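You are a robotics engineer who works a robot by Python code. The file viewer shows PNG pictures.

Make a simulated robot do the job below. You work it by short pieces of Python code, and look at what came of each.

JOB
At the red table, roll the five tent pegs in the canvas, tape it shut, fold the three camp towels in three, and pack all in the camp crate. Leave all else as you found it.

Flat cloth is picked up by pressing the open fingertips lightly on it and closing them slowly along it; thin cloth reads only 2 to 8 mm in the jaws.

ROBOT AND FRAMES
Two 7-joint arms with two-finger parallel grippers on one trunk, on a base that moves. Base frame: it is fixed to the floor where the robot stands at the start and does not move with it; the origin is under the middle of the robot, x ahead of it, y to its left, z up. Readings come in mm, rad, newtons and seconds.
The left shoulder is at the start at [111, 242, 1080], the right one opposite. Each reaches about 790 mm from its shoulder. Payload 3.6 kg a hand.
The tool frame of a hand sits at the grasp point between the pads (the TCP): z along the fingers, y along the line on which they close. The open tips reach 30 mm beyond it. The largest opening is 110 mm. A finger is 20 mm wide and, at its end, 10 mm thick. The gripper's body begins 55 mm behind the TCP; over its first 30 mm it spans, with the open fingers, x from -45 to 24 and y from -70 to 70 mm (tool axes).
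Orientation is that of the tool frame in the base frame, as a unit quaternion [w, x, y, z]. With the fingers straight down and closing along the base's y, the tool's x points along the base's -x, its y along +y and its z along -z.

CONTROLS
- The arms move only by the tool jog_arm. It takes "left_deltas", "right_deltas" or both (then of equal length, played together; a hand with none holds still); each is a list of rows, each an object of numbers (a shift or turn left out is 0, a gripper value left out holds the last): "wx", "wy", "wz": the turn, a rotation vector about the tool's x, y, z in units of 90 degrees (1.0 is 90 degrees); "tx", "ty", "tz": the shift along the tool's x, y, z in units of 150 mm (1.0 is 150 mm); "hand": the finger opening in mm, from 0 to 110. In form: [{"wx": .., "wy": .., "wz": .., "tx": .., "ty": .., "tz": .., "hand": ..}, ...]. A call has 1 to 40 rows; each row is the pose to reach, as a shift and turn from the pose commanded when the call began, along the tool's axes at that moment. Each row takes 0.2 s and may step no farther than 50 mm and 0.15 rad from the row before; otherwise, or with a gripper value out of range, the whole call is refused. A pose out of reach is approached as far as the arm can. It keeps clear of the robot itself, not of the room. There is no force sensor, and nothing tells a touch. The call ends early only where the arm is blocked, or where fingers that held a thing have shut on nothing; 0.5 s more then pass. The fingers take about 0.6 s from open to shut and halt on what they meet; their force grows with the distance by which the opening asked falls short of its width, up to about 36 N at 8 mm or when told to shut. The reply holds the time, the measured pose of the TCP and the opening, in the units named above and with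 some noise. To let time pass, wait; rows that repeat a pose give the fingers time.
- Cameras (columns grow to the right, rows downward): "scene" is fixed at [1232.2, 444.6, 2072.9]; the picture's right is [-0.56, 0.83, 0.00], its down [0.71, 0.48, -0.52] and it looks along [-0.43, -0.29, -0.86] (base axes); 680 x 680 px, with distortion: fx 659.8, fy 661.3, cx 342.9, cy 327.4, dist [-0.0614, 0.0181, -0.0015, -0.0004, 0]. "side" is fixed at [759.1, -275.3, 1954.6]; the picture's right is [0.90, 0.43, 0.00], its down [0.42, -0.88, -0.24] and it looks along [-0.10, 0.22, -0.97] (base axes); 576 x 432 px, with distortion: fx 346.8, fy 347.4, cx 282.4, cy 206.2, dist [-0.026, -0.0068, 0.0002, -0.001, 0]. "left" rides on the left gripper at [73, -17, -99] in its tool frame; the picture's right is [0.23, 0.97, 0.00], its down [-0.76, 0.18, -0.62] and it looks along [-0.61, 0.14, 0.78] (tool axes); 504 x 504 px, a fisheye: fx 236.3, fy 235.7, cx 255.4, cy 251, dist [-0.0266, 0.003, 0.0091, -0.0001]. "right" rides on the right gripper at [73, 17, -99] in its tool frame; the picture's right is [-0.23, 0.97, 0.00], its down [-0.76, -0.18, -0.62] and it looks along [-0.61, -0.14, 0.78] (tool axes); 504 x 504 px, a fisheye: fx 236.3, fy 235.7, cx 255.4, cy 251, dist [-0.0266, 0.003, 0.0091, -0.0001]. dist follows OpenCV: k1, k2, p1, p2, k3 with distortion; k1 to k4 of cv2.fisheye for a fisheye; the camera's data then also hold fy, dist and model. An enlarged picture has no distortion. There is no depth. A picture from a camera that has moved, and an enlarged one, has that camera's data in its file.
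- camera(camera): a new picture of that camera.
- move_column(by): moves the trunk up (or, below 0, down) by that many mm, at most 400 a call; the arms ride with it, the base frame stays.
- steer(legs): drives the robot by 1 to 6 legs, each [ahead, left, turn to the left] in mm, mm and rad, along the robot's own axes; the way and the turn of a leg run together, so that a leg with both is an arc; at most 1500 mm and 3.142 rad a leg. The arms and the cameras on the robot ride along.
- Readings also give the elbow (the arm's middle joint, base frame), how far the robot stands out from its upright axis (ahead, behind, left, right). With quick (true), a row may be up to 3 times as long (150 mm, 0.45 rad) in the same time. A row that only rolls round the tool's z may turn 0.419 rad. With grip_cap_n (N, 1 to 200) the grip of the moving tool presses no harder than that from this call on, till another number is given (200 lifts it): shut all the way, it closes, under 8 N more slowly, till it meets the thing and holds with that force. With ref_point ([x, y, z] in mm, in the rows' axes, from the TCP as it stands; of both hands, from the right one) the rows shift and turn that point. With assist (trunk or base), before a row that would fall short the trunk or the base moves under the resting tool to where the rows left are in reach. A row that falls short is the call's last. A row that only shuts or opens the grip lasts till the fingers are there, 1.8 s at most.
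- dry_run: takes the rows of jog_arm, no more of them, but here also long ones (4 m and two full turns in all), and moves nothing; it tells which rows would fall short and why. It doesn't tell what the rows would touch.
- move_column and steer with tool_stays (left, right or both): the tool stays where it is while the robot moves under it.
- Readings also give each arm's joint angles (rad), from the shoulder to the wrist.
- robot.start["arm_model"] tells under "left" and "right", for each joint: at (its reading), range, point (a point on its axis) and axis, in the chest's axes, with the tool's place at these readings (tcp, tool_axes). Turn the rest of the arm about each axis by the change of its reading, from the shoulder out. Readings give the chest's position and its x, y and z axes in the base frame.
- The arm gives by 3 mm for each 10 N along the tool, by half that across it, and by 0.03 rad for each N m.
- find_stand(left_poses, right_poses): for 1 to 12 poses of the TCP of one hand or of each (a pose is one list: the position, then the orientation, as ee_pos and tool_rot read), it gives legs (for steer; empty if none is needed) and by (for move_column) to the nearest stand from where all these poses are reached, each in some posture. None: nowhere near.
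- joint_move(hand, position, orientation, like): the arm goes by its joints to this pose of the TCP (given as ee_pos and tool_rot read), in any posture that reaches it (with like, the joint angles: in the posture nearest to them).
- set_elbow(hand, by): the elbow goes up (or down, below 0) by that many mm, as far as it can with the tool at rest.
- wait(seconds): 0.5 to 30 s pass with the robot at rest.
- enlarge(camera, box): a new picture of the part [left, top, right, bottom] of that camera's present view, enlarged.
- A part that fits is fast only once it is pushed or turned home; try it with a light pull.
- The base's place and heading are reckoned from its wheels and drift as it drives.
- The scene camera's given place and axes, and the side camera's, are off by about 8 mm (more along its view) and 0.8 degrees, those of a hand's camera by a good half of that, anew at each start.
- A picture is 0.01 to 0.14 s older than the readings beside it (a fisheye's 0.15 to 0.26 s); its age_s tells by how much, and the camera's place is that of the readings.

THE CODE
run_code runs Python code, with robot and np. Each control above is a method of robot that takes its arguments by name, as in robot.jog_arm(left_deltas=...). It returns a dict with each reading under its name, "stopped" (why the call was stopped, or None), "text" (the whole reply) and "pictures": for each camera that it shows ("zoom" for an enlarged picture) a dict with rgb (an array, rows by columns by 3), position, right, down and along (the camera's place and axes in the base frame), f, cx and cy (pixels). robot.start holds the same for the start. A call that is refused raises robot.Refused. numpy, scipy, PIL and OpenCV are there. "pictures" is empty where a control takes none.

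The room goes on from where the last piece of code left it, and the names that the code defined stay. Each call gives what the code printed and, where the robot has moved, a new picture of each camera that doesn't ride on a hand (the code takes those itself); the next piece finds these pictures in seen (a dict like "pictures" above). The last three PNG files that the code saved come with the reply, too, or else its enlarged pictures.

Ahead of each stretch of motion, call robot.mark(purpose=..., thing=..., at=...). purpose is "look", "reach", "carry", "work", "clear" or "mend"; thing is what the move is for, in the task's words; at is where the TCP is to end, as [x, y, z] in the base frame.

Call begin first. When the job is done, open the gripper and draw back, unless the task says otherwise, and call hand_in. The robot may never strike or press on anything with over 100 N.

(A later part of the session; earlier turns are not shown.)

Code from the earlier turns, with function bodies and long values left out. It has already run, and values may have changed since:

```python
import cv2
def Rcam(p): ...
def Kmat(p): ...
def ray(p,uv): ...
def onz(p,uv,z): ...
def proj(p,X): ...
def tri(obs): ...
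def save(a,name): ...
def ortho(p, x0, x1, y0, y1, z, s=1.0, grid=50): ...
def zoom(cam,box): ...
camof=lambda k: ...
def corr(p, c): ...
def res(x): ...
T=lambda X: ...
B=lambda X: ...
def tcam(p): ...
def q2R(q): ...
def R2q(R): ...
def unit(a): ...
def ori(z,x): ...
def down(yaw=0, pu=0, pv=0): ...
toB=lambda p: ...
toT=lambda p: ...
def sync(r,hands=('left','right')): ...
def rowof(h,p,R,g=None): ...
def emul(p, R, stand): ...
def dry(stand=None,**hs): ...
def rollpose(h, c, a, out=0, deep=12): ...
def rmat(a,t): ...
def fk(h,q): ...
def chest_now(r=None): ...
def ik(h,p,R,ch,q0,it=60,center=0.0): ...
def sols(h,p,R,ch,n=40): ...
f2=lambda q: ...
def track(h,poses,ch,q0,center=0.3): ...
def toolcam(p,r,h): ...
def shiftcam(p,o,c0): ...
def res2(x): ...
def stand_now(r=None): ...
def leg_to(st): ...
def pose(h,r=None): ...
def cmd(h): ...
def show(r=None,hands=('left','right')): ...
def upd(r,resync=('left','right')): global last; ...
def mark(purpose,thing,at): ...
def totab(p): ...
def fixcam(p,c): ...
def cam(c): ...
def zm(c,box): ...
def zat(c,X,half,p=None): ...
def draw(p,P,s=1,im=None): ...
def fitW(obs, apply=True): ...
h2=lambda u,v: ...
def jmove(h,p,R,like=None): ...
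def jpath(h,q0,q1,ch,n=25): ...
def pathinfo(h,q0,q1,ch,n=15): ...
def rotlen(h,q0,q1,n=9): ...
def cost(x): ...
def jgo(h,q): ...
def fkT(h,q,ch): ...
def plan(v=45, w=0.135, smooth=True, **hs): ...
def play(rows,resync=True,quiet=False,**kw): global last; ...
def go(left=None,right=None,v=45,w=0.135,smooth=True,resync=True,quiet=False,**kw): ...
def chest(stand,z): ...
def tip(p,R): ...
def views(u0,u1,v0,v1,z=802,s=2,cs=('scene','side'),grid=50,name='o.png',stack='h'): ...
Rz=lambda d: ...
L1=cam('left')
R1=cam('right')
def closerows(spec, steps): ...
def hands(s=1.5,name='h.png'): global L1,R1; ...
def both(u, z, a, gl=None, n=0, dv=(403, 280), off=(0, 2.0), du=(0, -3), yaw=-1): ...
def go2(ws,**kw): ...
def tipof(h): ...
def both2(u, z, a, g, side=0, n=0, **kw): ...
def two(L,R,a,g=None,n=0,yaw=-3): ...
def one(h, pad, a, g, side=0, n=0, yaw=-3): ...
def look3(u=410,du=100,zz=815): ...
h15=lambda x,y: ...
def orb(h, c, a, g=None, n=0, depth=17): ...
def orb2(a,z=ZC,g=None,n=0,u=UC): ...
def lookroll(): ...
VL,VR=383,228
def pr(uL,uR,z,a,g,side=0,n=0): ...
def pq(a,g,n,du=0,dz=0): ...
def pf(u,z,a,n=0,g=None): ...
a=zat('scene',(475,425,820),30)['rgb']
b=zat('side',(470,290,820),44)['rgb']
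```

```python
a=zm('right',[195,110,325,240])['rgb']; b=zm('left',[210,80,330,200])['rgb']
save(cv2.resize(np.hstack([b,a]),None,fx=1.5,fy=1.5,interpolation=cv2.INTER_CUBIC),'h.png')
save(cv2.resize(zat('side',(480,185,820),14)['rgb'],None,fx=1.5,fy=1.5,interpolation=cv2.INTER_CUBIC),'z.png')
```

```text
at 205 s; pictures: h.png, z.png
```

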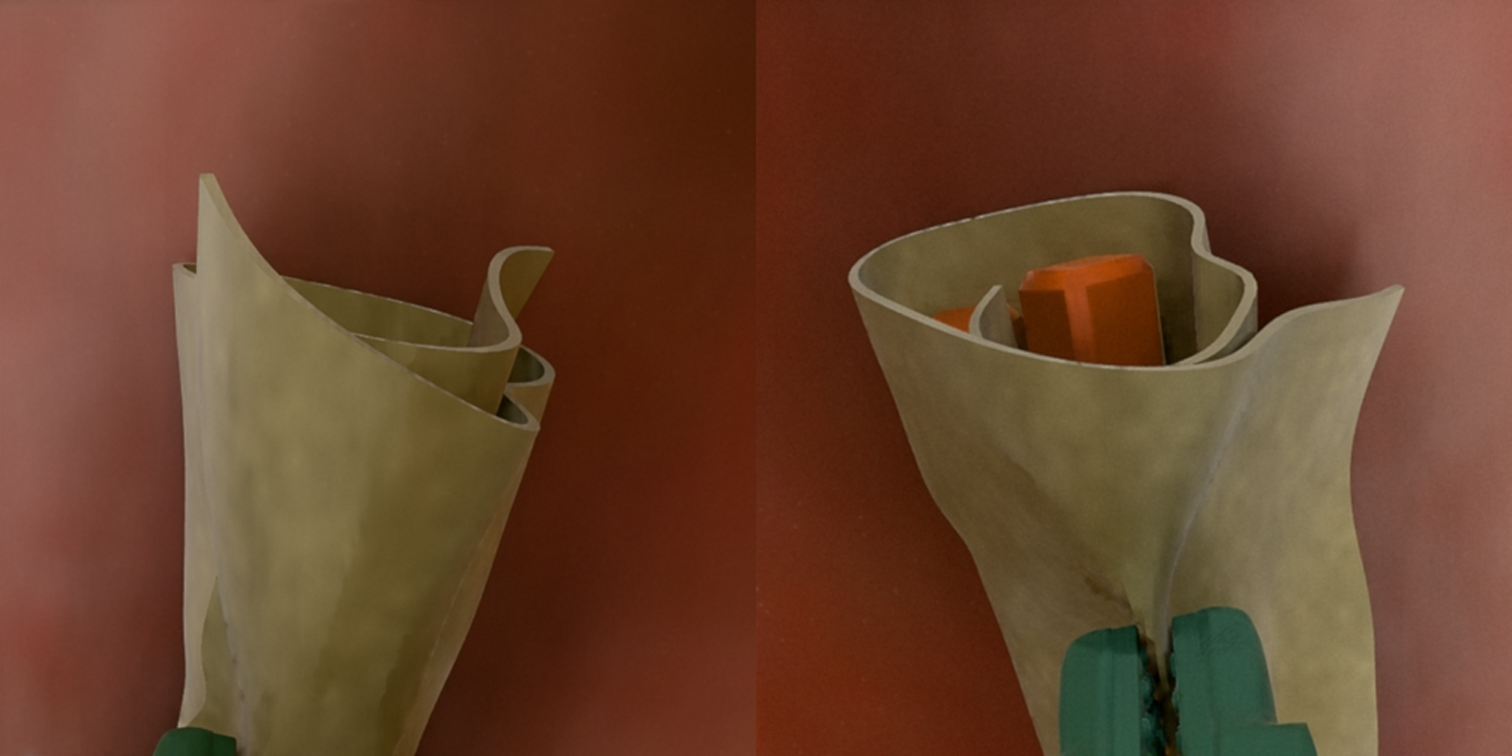

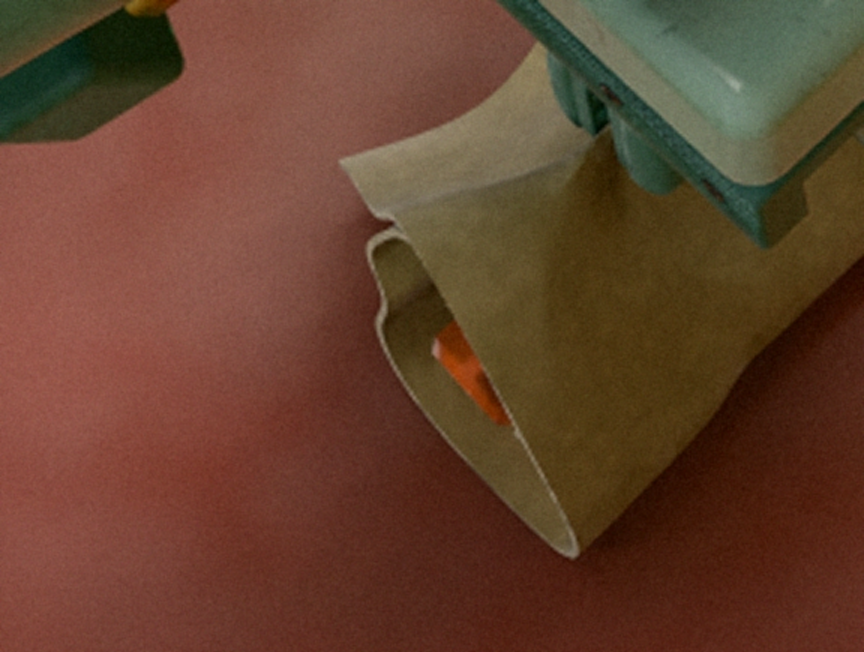

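```python
r=go2([pf(520,838,-4,2),pf(541,826,-8,2),pf(549,813,-8,2)],resync=False)
hands()
a=zat('scene',(520,425,820),30)['rgb']; b=zat('side',(510,300,820),44)['rgb']
save(np.hstack([a,cv2.resize(b,None,fx=680/b.shape[0],fy=680/b.shape[0])]),'z.png')
a=zm('right',[195,110,365,280])['rgb']; b=zm('left',[150,70,330,250])['rgb']
save(cv2.resize(np.hstack([b,a]),None,fx=1.3,fy=1.3,interpolation=cv2.INTER_CUBIC),'o.png')
```

```text
left t=206.4 [554.1 382.4 849.7] err [ 1.  -0.6  7. ] z [-0.13, -0.0, -0.99] x [-0.01, 1.0, -0.0] w 9.6 q [1.23, 0.3, -1.43, 1.4, 1.85, -1.88, 0.13]
right t=206.4 [551.1 228.4 854.1] err [-0.1  0.4  6.9] z [-0.13, 0.0, -0.99] x [-0.0, -1.0, -0.0] w 3.0 q [1.04, 0.32, -1.13, 1.46, 1.81, -2.17, 0.16]
at 208 s; pictures: scene, side, h.png, z.png, o.png
```

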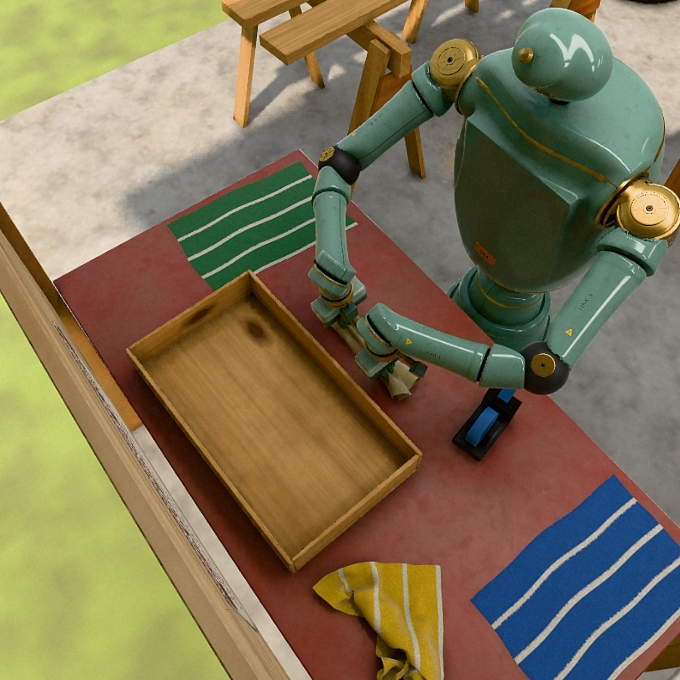

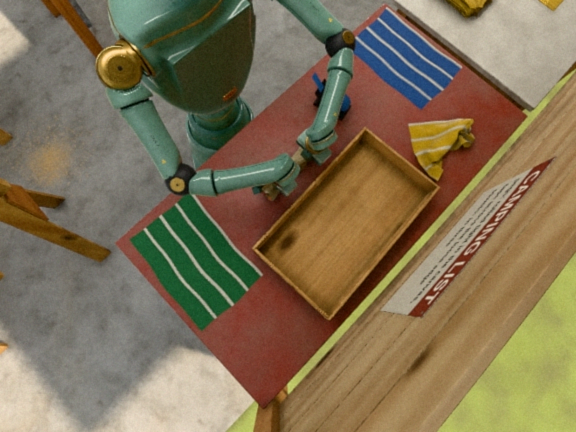

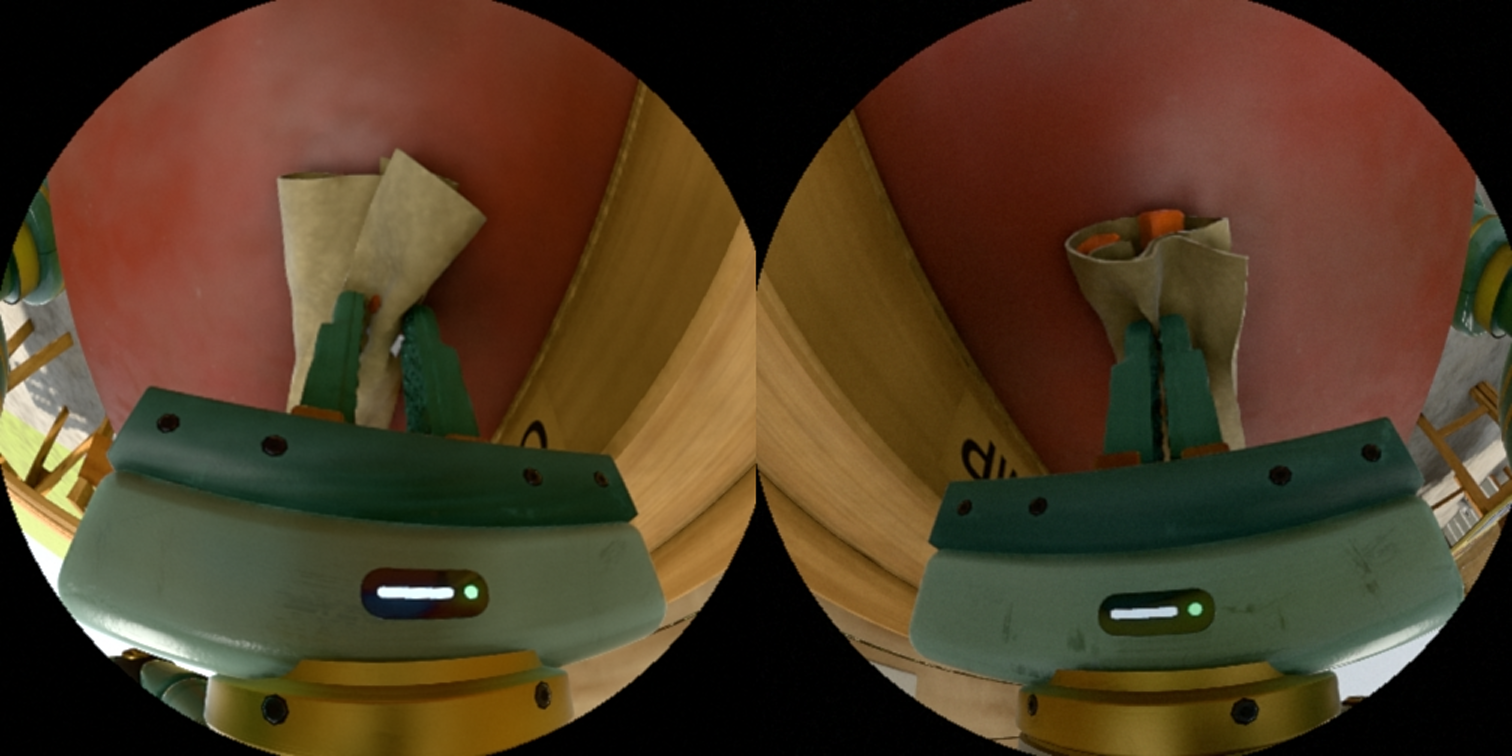

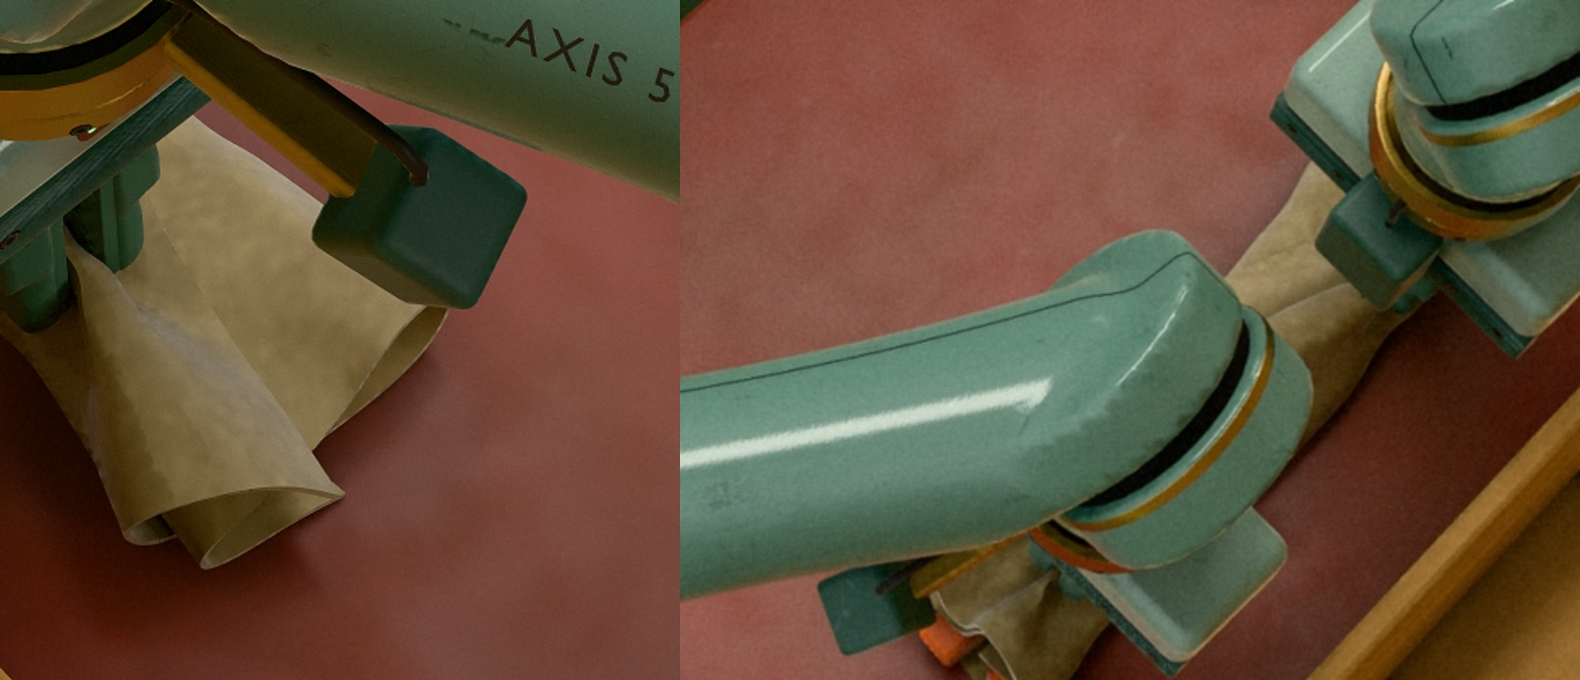

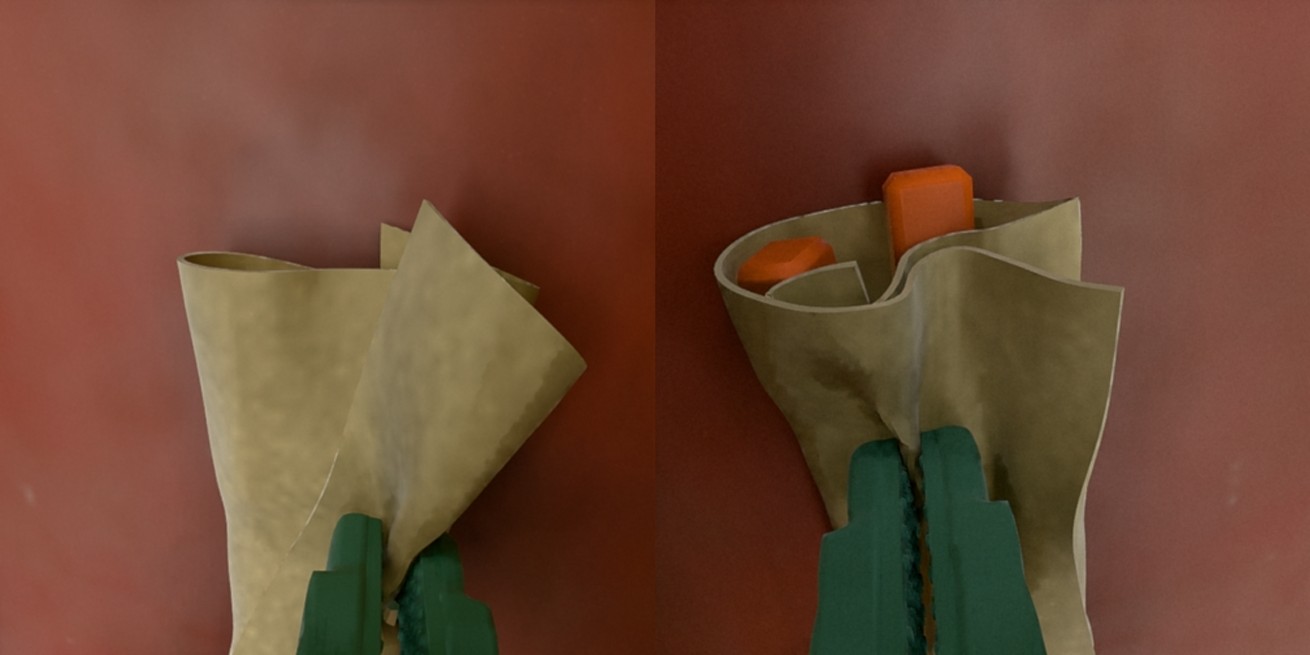

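```python
r=go2([pf(551,825,-8,2)],resync=False)
hands()
a=zat('scene',(530,425,820),30)['rgb']; b=zat('side',(520,300,820),44)['rgb']
save(np.hstack([a,cv2.resize(b,None,fx=680/b.shape[0],fy=680/b.shape[0])]),'z.png')
a=zm('right',[195,110,365,280])['rgb']; b=zm('left',[150,90,340,280])['rgb']
save(cv2.resize(np.hstack([b,a]),None,fx=1.4,fy=1.4,interpolation=cv2.INTER_CUBIC),'o.png')
```

```text
left t=208.6 [554.6 382.7 855.5] err [-0.6 -0.3  0.8] z [-0.13, 0.0, -0.99] x [-0.01, 1.0, 0.0] w 5.9 q [1.25, 0.3, -1.43, 1.41, 1.88, -1.9, 0.14]
right t=208.6 [553.1 228.2 860.3] err [-0.1  0.2  1.1] z [-0.14, -0.0, -0.99] x [-0.0, -1.0, 0.0] w 3.0 q [1.06, 0.32, -1.14, 1.46, 1.84, -2.19, 0.18]
at 209 s; pictures: scene, side, h.png, z.png, o.png
```

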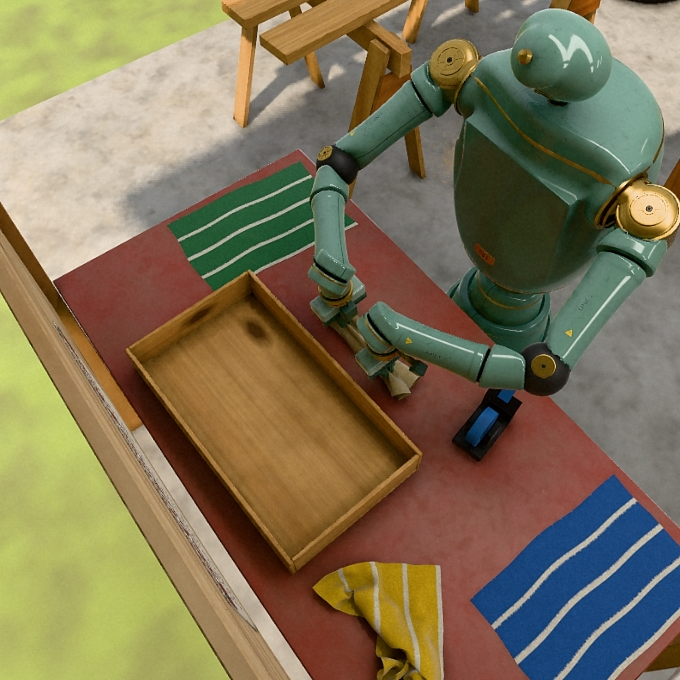

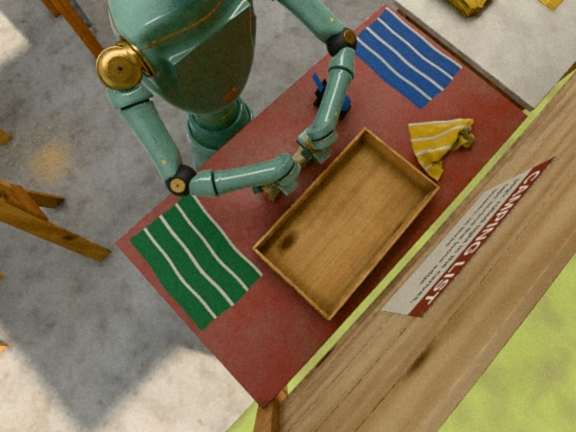

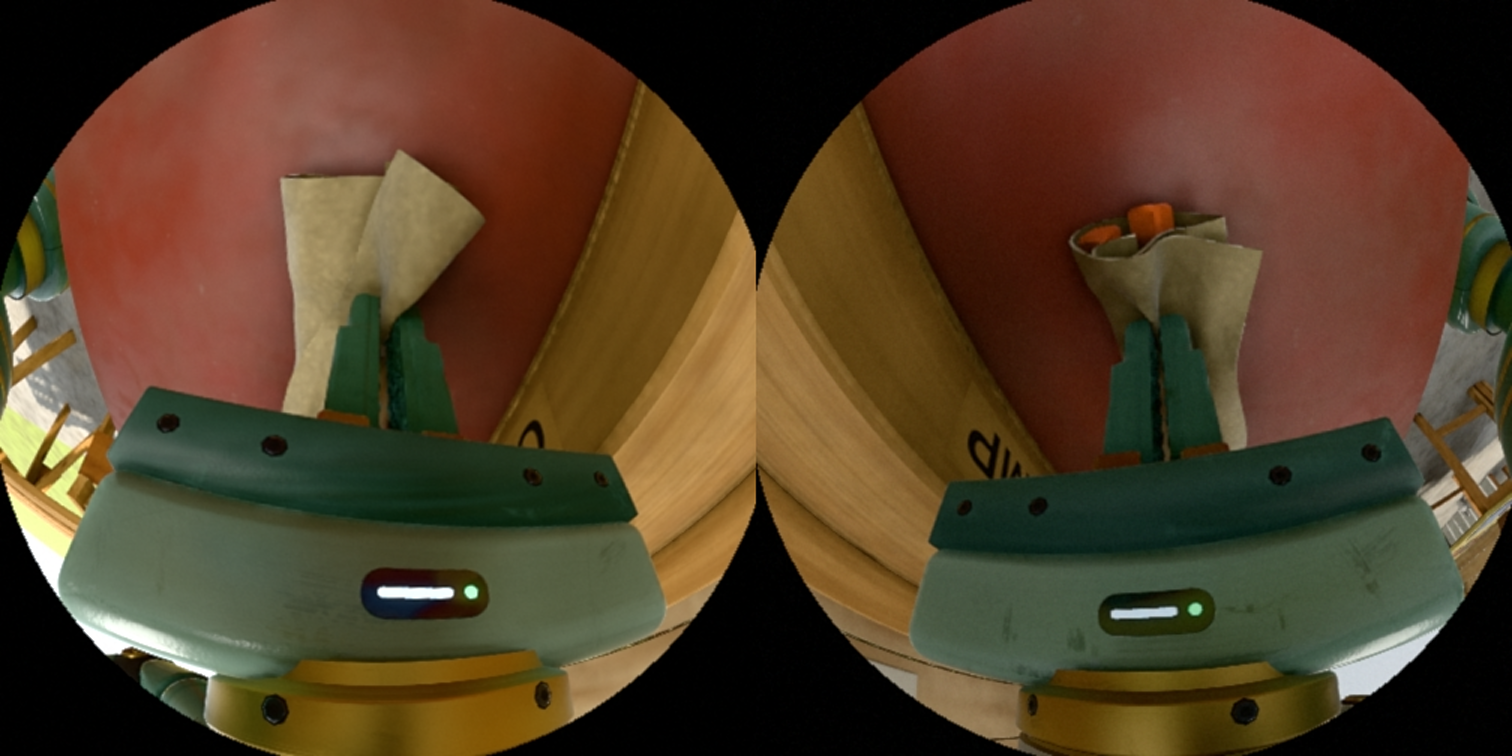

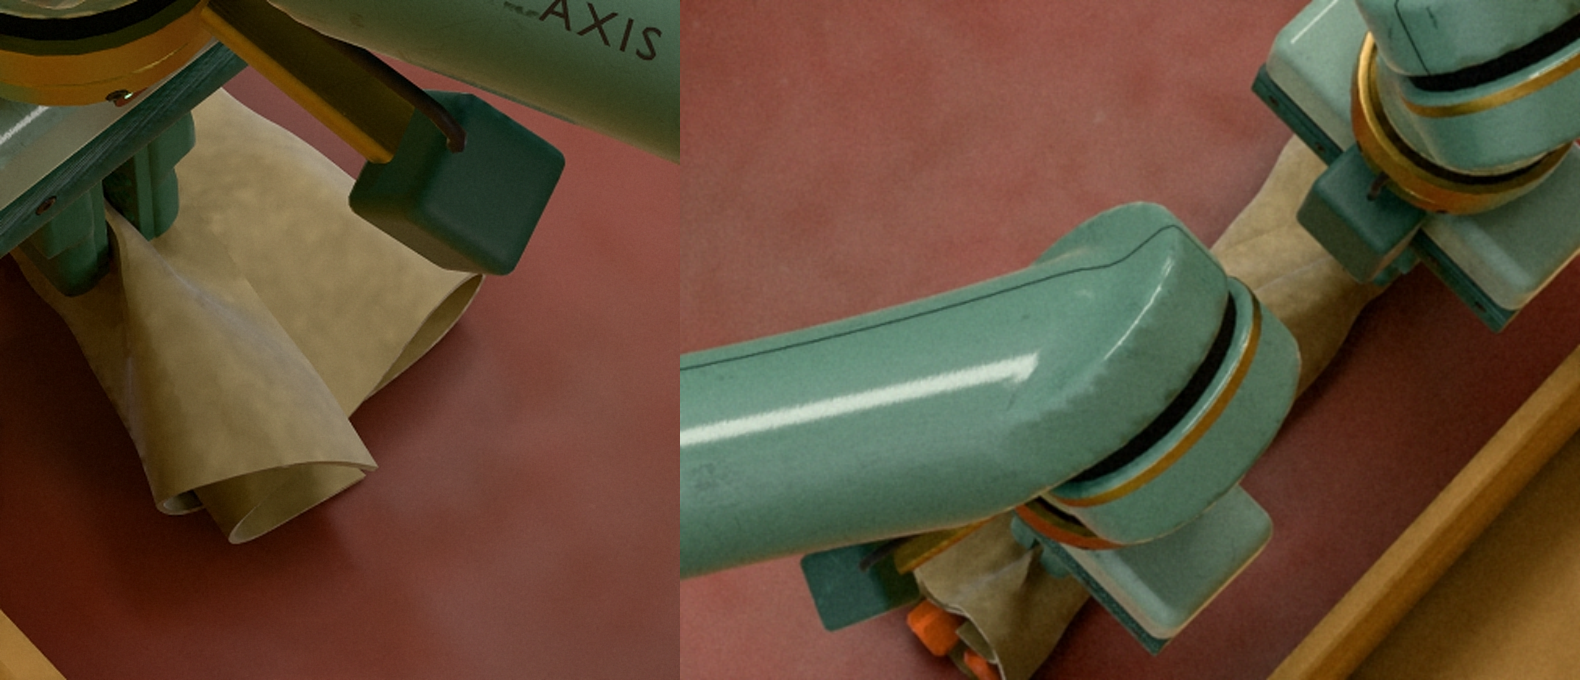

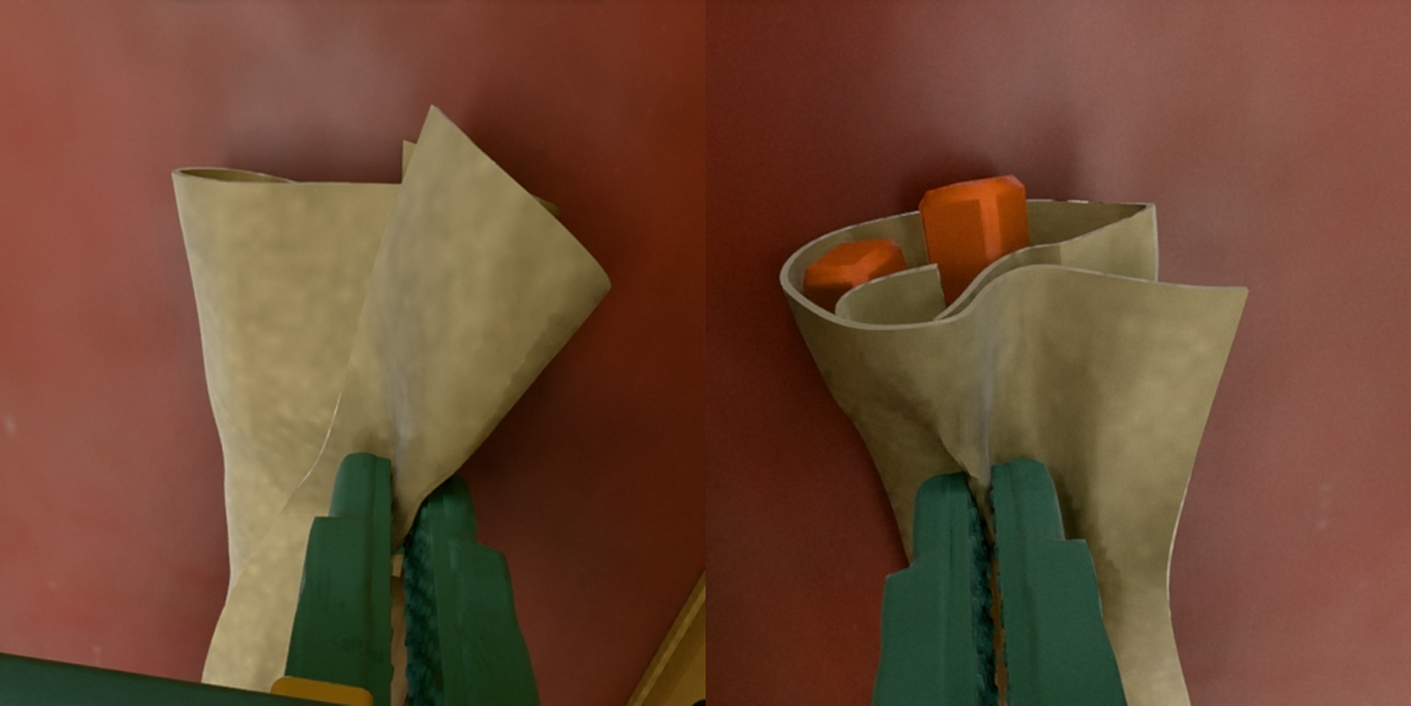

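```python
mark('clear','canvas roll',pf(535,872,0)[0][0])
r=go2([pf(552,826,-8,2,16),pf(548,850,-4,2,40),pf(538,872,0,2,80)],resync=False)
hands()
a=zat('scene',(540,380,815),44)['rgb']; b=zat('side',(535,300,815),44)['rgb']
save(np.hstack([a,cv2.resize(b,None,fx=680/b.shape[0],fy=680/b.shape[0])]),'z.png')
save(np.hstack([ortho(L1,460,620,300,480,815,3.5,20),ortho(R1,460,620,140,300,815,3.5,20)]),'o.png')
```

```text
left t=215.5 [537.6 383.2 901.6] err [-0.4  0.2 -0.4] z [0.0, 0.0, -1.0] x [-0.0, 1.0, 0.0] w 79.9 q [1.33, 0.39, -1.46, 1.69, 1.84, -1.92, 0.34]
right t=215.5 [535.2 227.6 906.4] err [-0.8 -0.4 -0.1] z [0.0, 0.0, -1.0] x [-0.0, -1.0, -0.0] w 80.2 q [1.1, 0.41, -1.16, 1.75, 1.85, -2.24, 0.38]
at 215 s; pictures: scene, side, h.png, z.png, o.png
```

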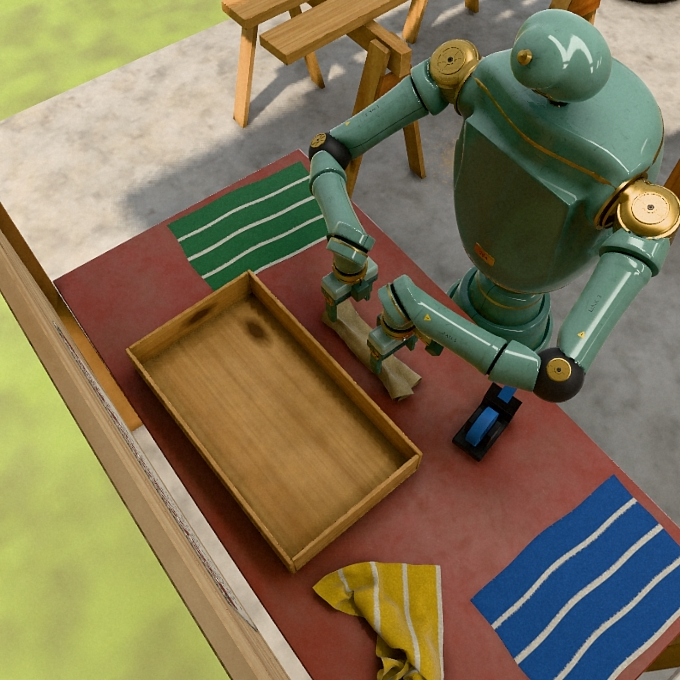

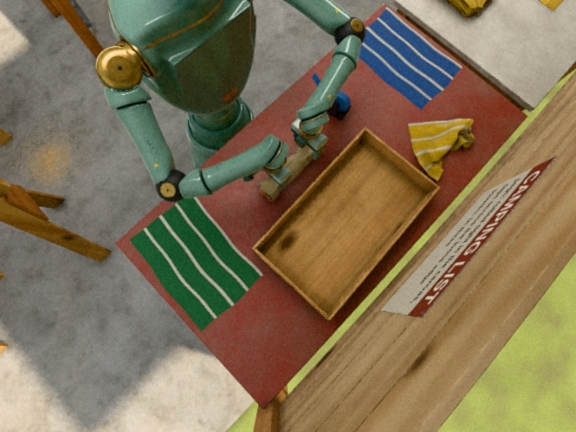

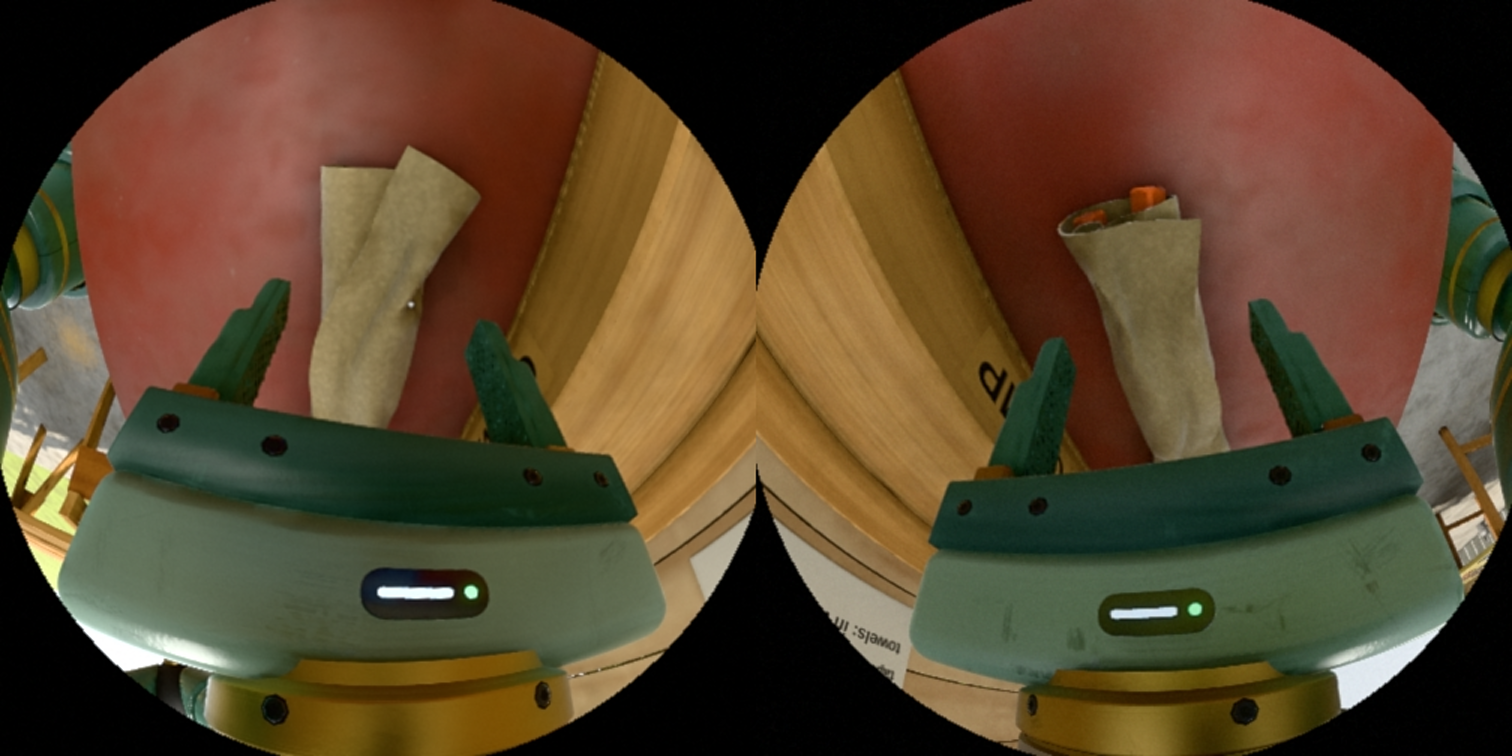

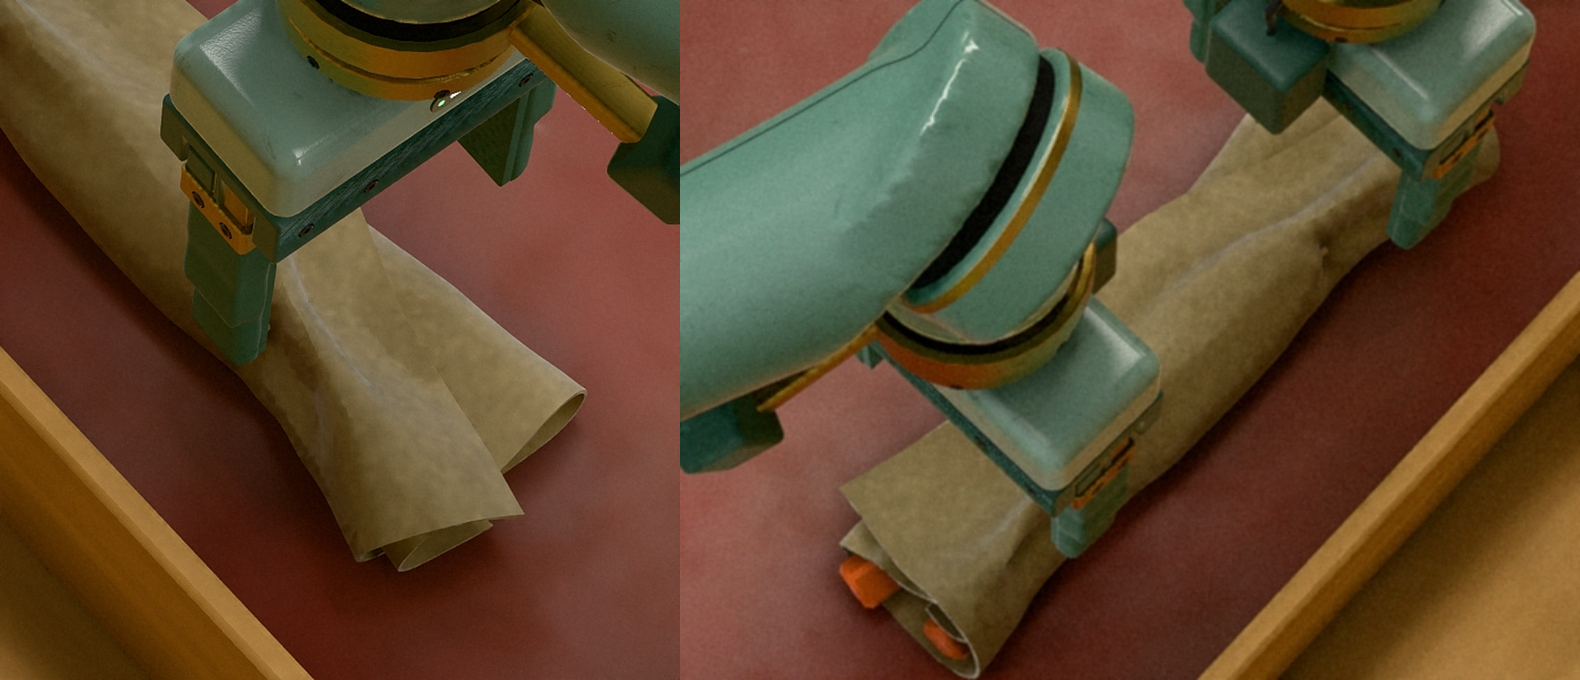

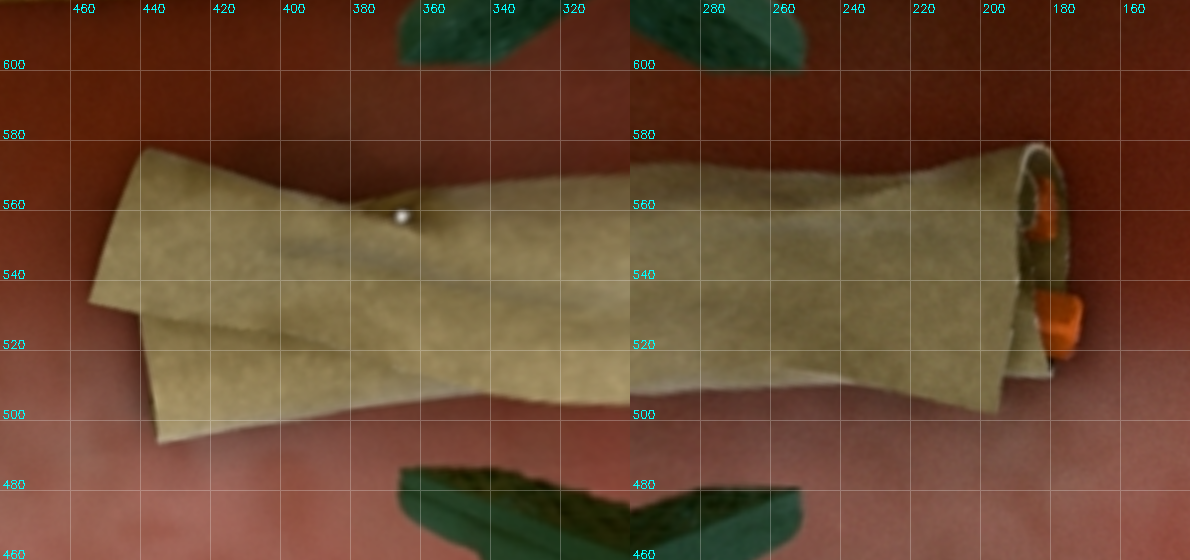

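```python
a=zat('left',(555,365,818),28)['rgb']; b=zat('right',(545,185,812),50)['rgb']; c=zat('left',(535,420,815),70)['rgb']
save(np.hstack([a,c,b]),'o.png')
a=zat('scene',(548,370,815),16)['rgb']; b=zat('side',(548,350,815),14)['rgb']
save(np.hstack([a,cv2.resize(b,None,fx=680/b.shape[0],fy=680/b.shape[0])]),'z.png')
```

```text
at 215 s; pictures: o.png, z.png
```

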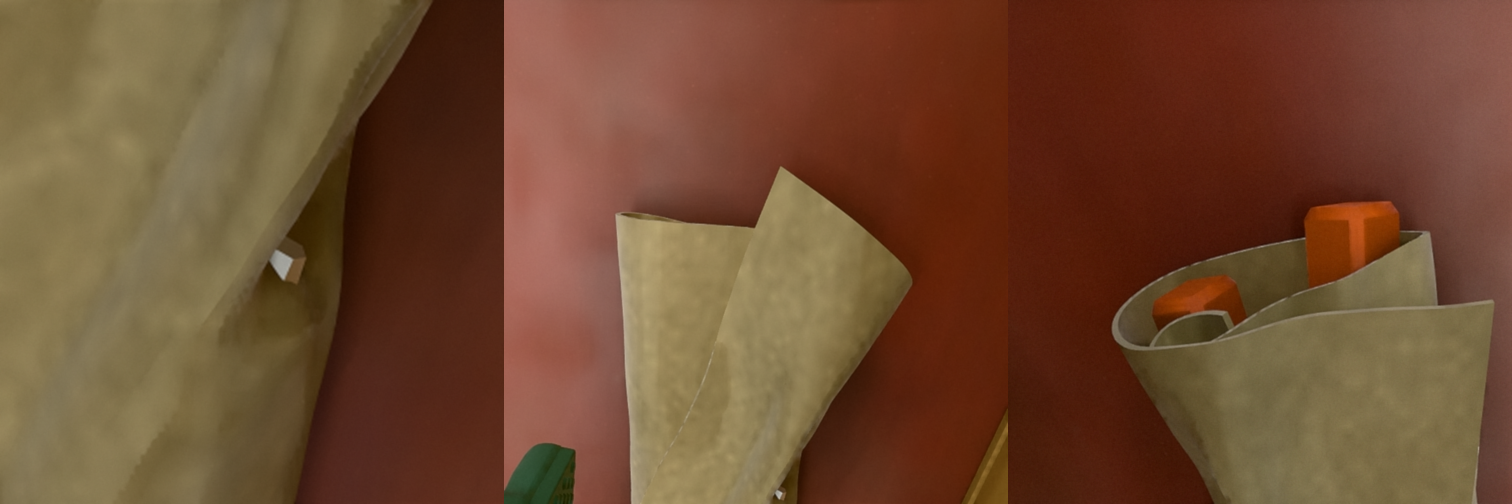

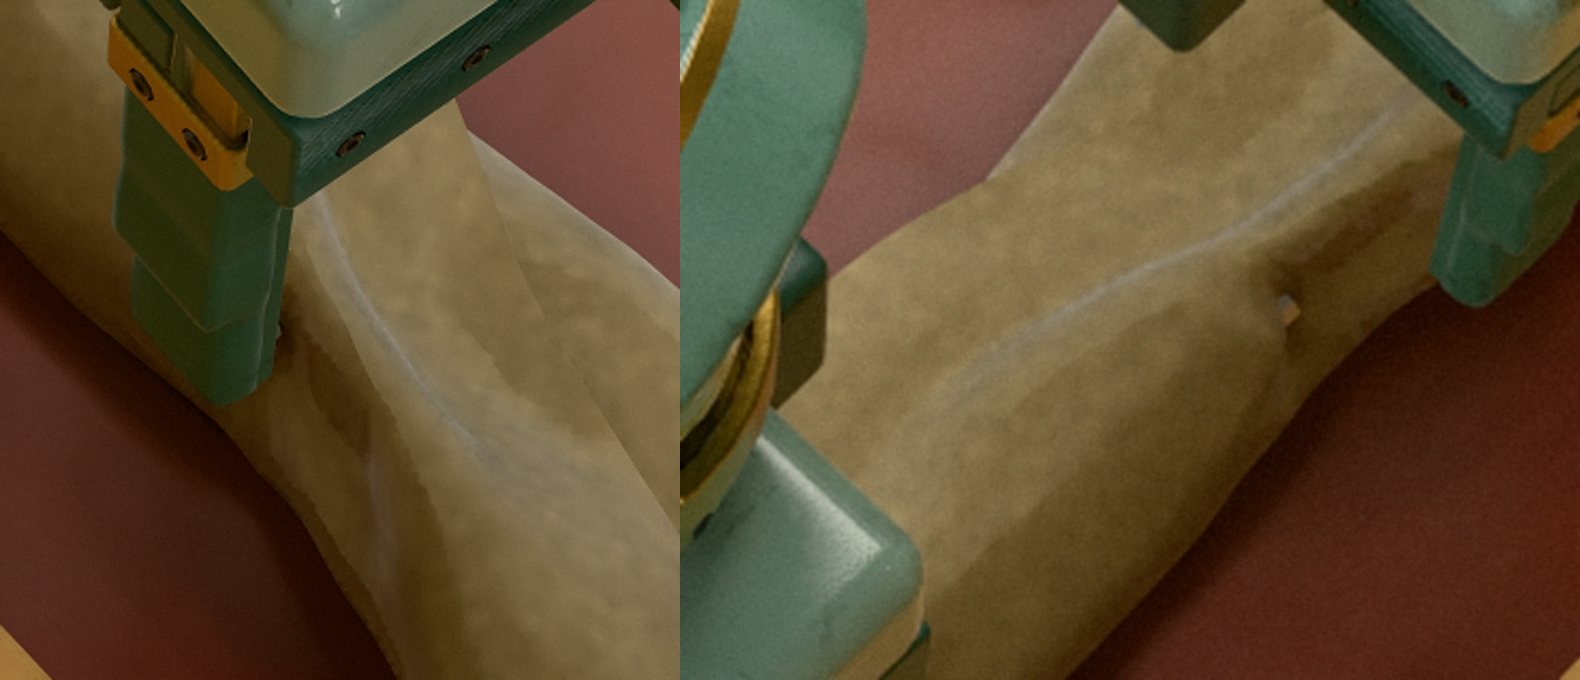

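```python
def hl(h,c,a,g=None,n=0,lean=10,depth=0):
    R=down(-90 if h=='left' else 90,a,-lean if h=='left' else lean); return (tip(np.array(c,float)+R.apply([0,0,depth]),R),R,g,n)
VL,VR=336,242
def h2w(u,z,a,g=None,n=0): return hl('left',(u,VL,z),a,g,n),hl('right',(u+1,VR,z+3.5),a,g,n)
ws=[h2w(538,842,0,82,2),h2w(538,805.5,0,82,3)]
print(dry(left=[w[0] for w in ws+[h2w(500,812,-20),h2w(462,819,-45)]],right=[w[1] for w in ws+[h2w(500,812,-20),h2w(462,819,-45)]])['text'][:400])
mark('reach','canvas roll',ws[-1][0][0])
r=go2(ws,resync=False)
r=go2([h2w(537,805.5,0,50,3),h2w(535,805.5,0,0,8)],resync=False,grip_cap_n=10)
hands()
a=zat('scene',(535,380,815),44)['rgb']; b=zat('side',(535,300,815),44)['rgb']
save(np.hstack([a,cv2.resize(b,None,fx=680/b.shape[0],fy=680/b.shape[0])]),'z.png')
```

```text
every row is in reach
left t=217.5 [538.1 341.7 834.5] err [ 0.1  0.5 -0.5] z [-0.0, -0.17, -0.98] x [0.0, 0.98, -0.17] w 82.8 q [1.11, 0.32, -1.37, 1.55, 1.59, -1.67, 0.11]
right t=217.5 [538.2 235.7 838.5] err [-0.8 -1.  -0. ] z [-0.0, 0.17, -0.98] x [-0.0, -0.98, -0.17] w 80.2 q [0.86, 0.39, -1.0, 1.65, 1.56, -1.96, 0.03]
left t=227.3 [535.5 341.5 835. ] err [ 0.5  0.3 -0. ] z [-0.0, -0.18, -0.98] x [-0.0, 0.98, -0.18] w 37.0 q [1.11, 0.32, -1.37, 1.56, 1.59, -1.67, 0.12]
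right t=227.3 [536.1 235.8 838.4] err [ 0.1 -1.  -0.1] z [-0.0, 0.18, -0.98] x [-0.0, -0.98, -0.18] w 35.0 q [0.86, 0.4, -1.0, 1.66, 1.56, -1.96, 0.04]
at 229 s; pictures: scene, side, h.png, z.png
```

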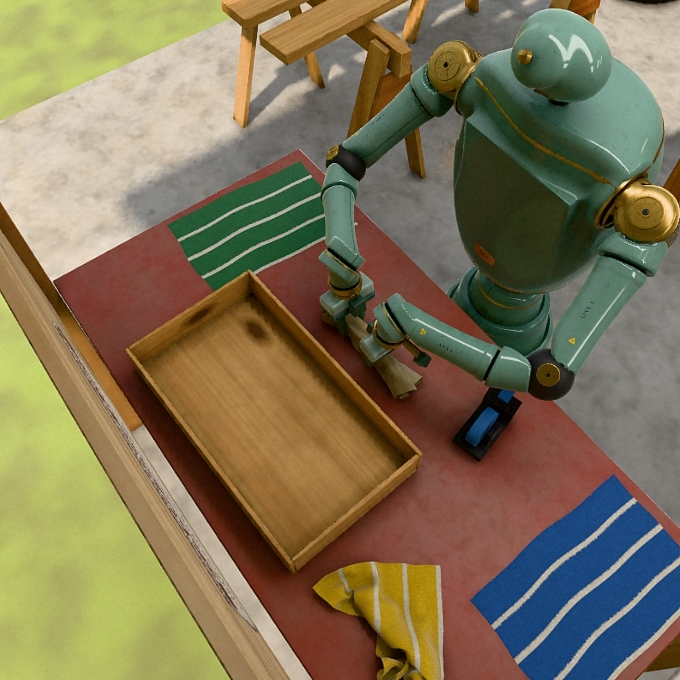

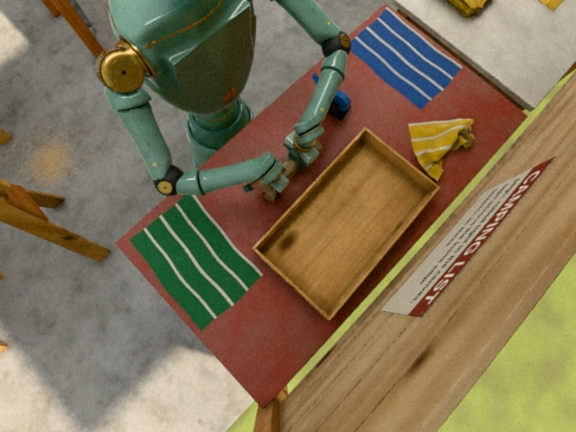

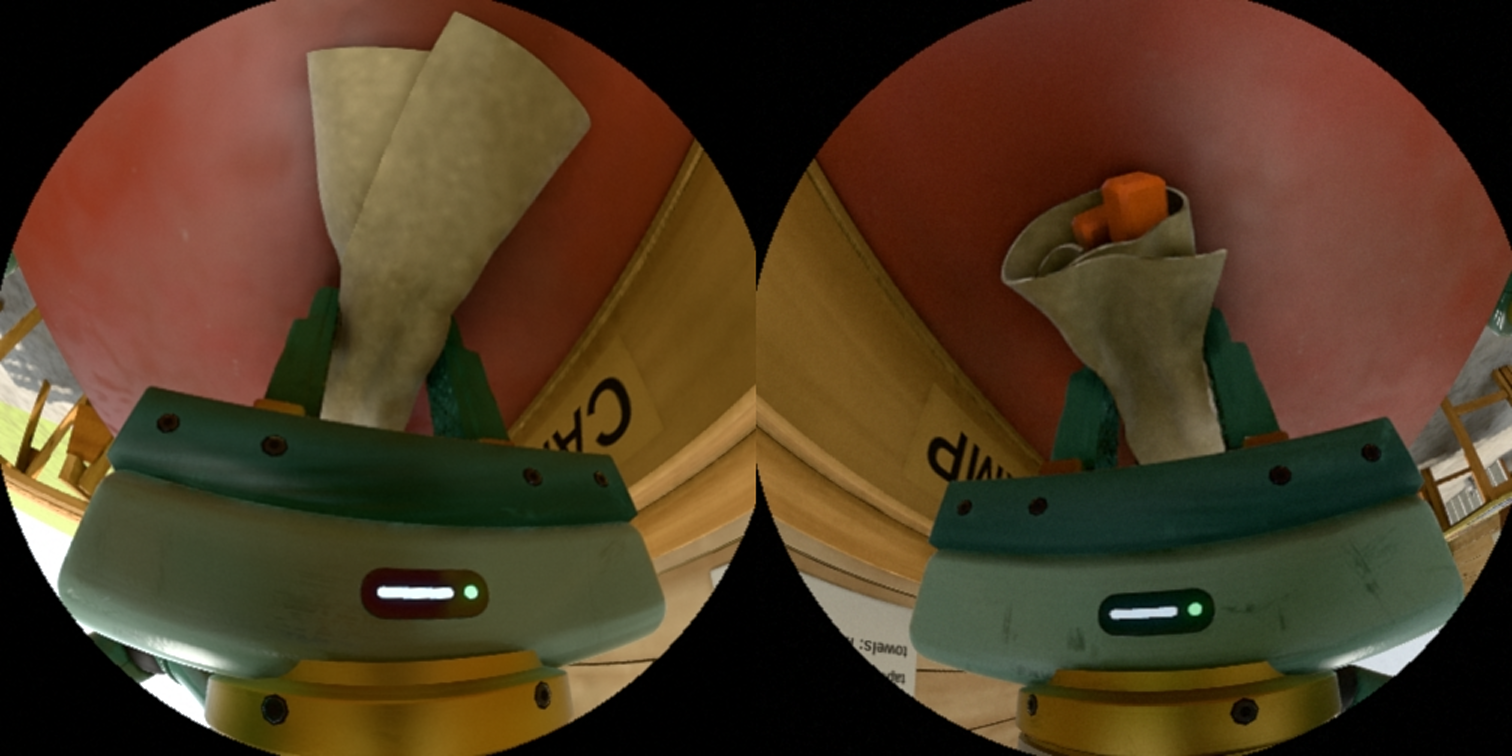

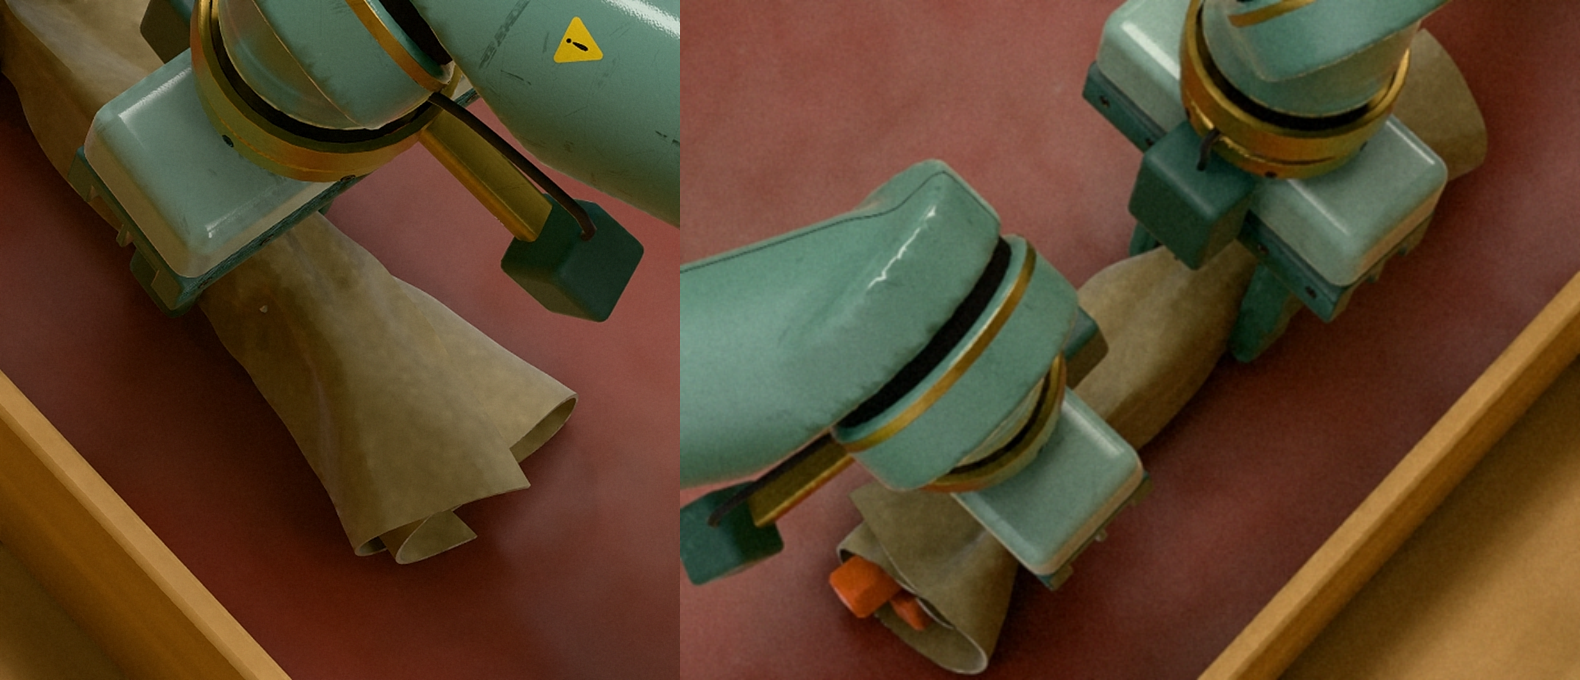

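```python
mark('work','canvas roll: turn the loose edge up',h2w(462,823,-48)[0][0])
r=go2([h2w(520,809,-6,None,2),h2w(492,815,-18),h2w(468,820,-33),h2w(452,823,-48)],resync=False,w=0.11)
hands()
a=zat('scene',(465,330,825),56)['rgb']; b=zat('side',(465,300,825),44)['rgb']
save(np.hstack([a,cv2.resize(b,None,fx=680/b.shape[0],fy=680/b.shape[0])]),'z.png')
```

```text
left t=231.3 [474.4 341.9 843. ] err [0.4 0.7 0.2] z [-0.73, -0.17, -0.66] x [-0.13, 0.98, -0.12] w 17.2 q [1.17, 0.13, -1.45, 1.0, 2.6, -2.14, 0.11]
right t=231.3 [475.3 236.1 847. ] err [ 0.3 -0.7  0.7] z [-0.73, 0.18, -0.66] x [-0.13, -0.98, -0.12] w 15.5 q [1.08, 0.28, -1.27, 1.13, 2.6, -2.34, 0.22]
at 232 s; pictures: scene, side, h.png, z.png
```

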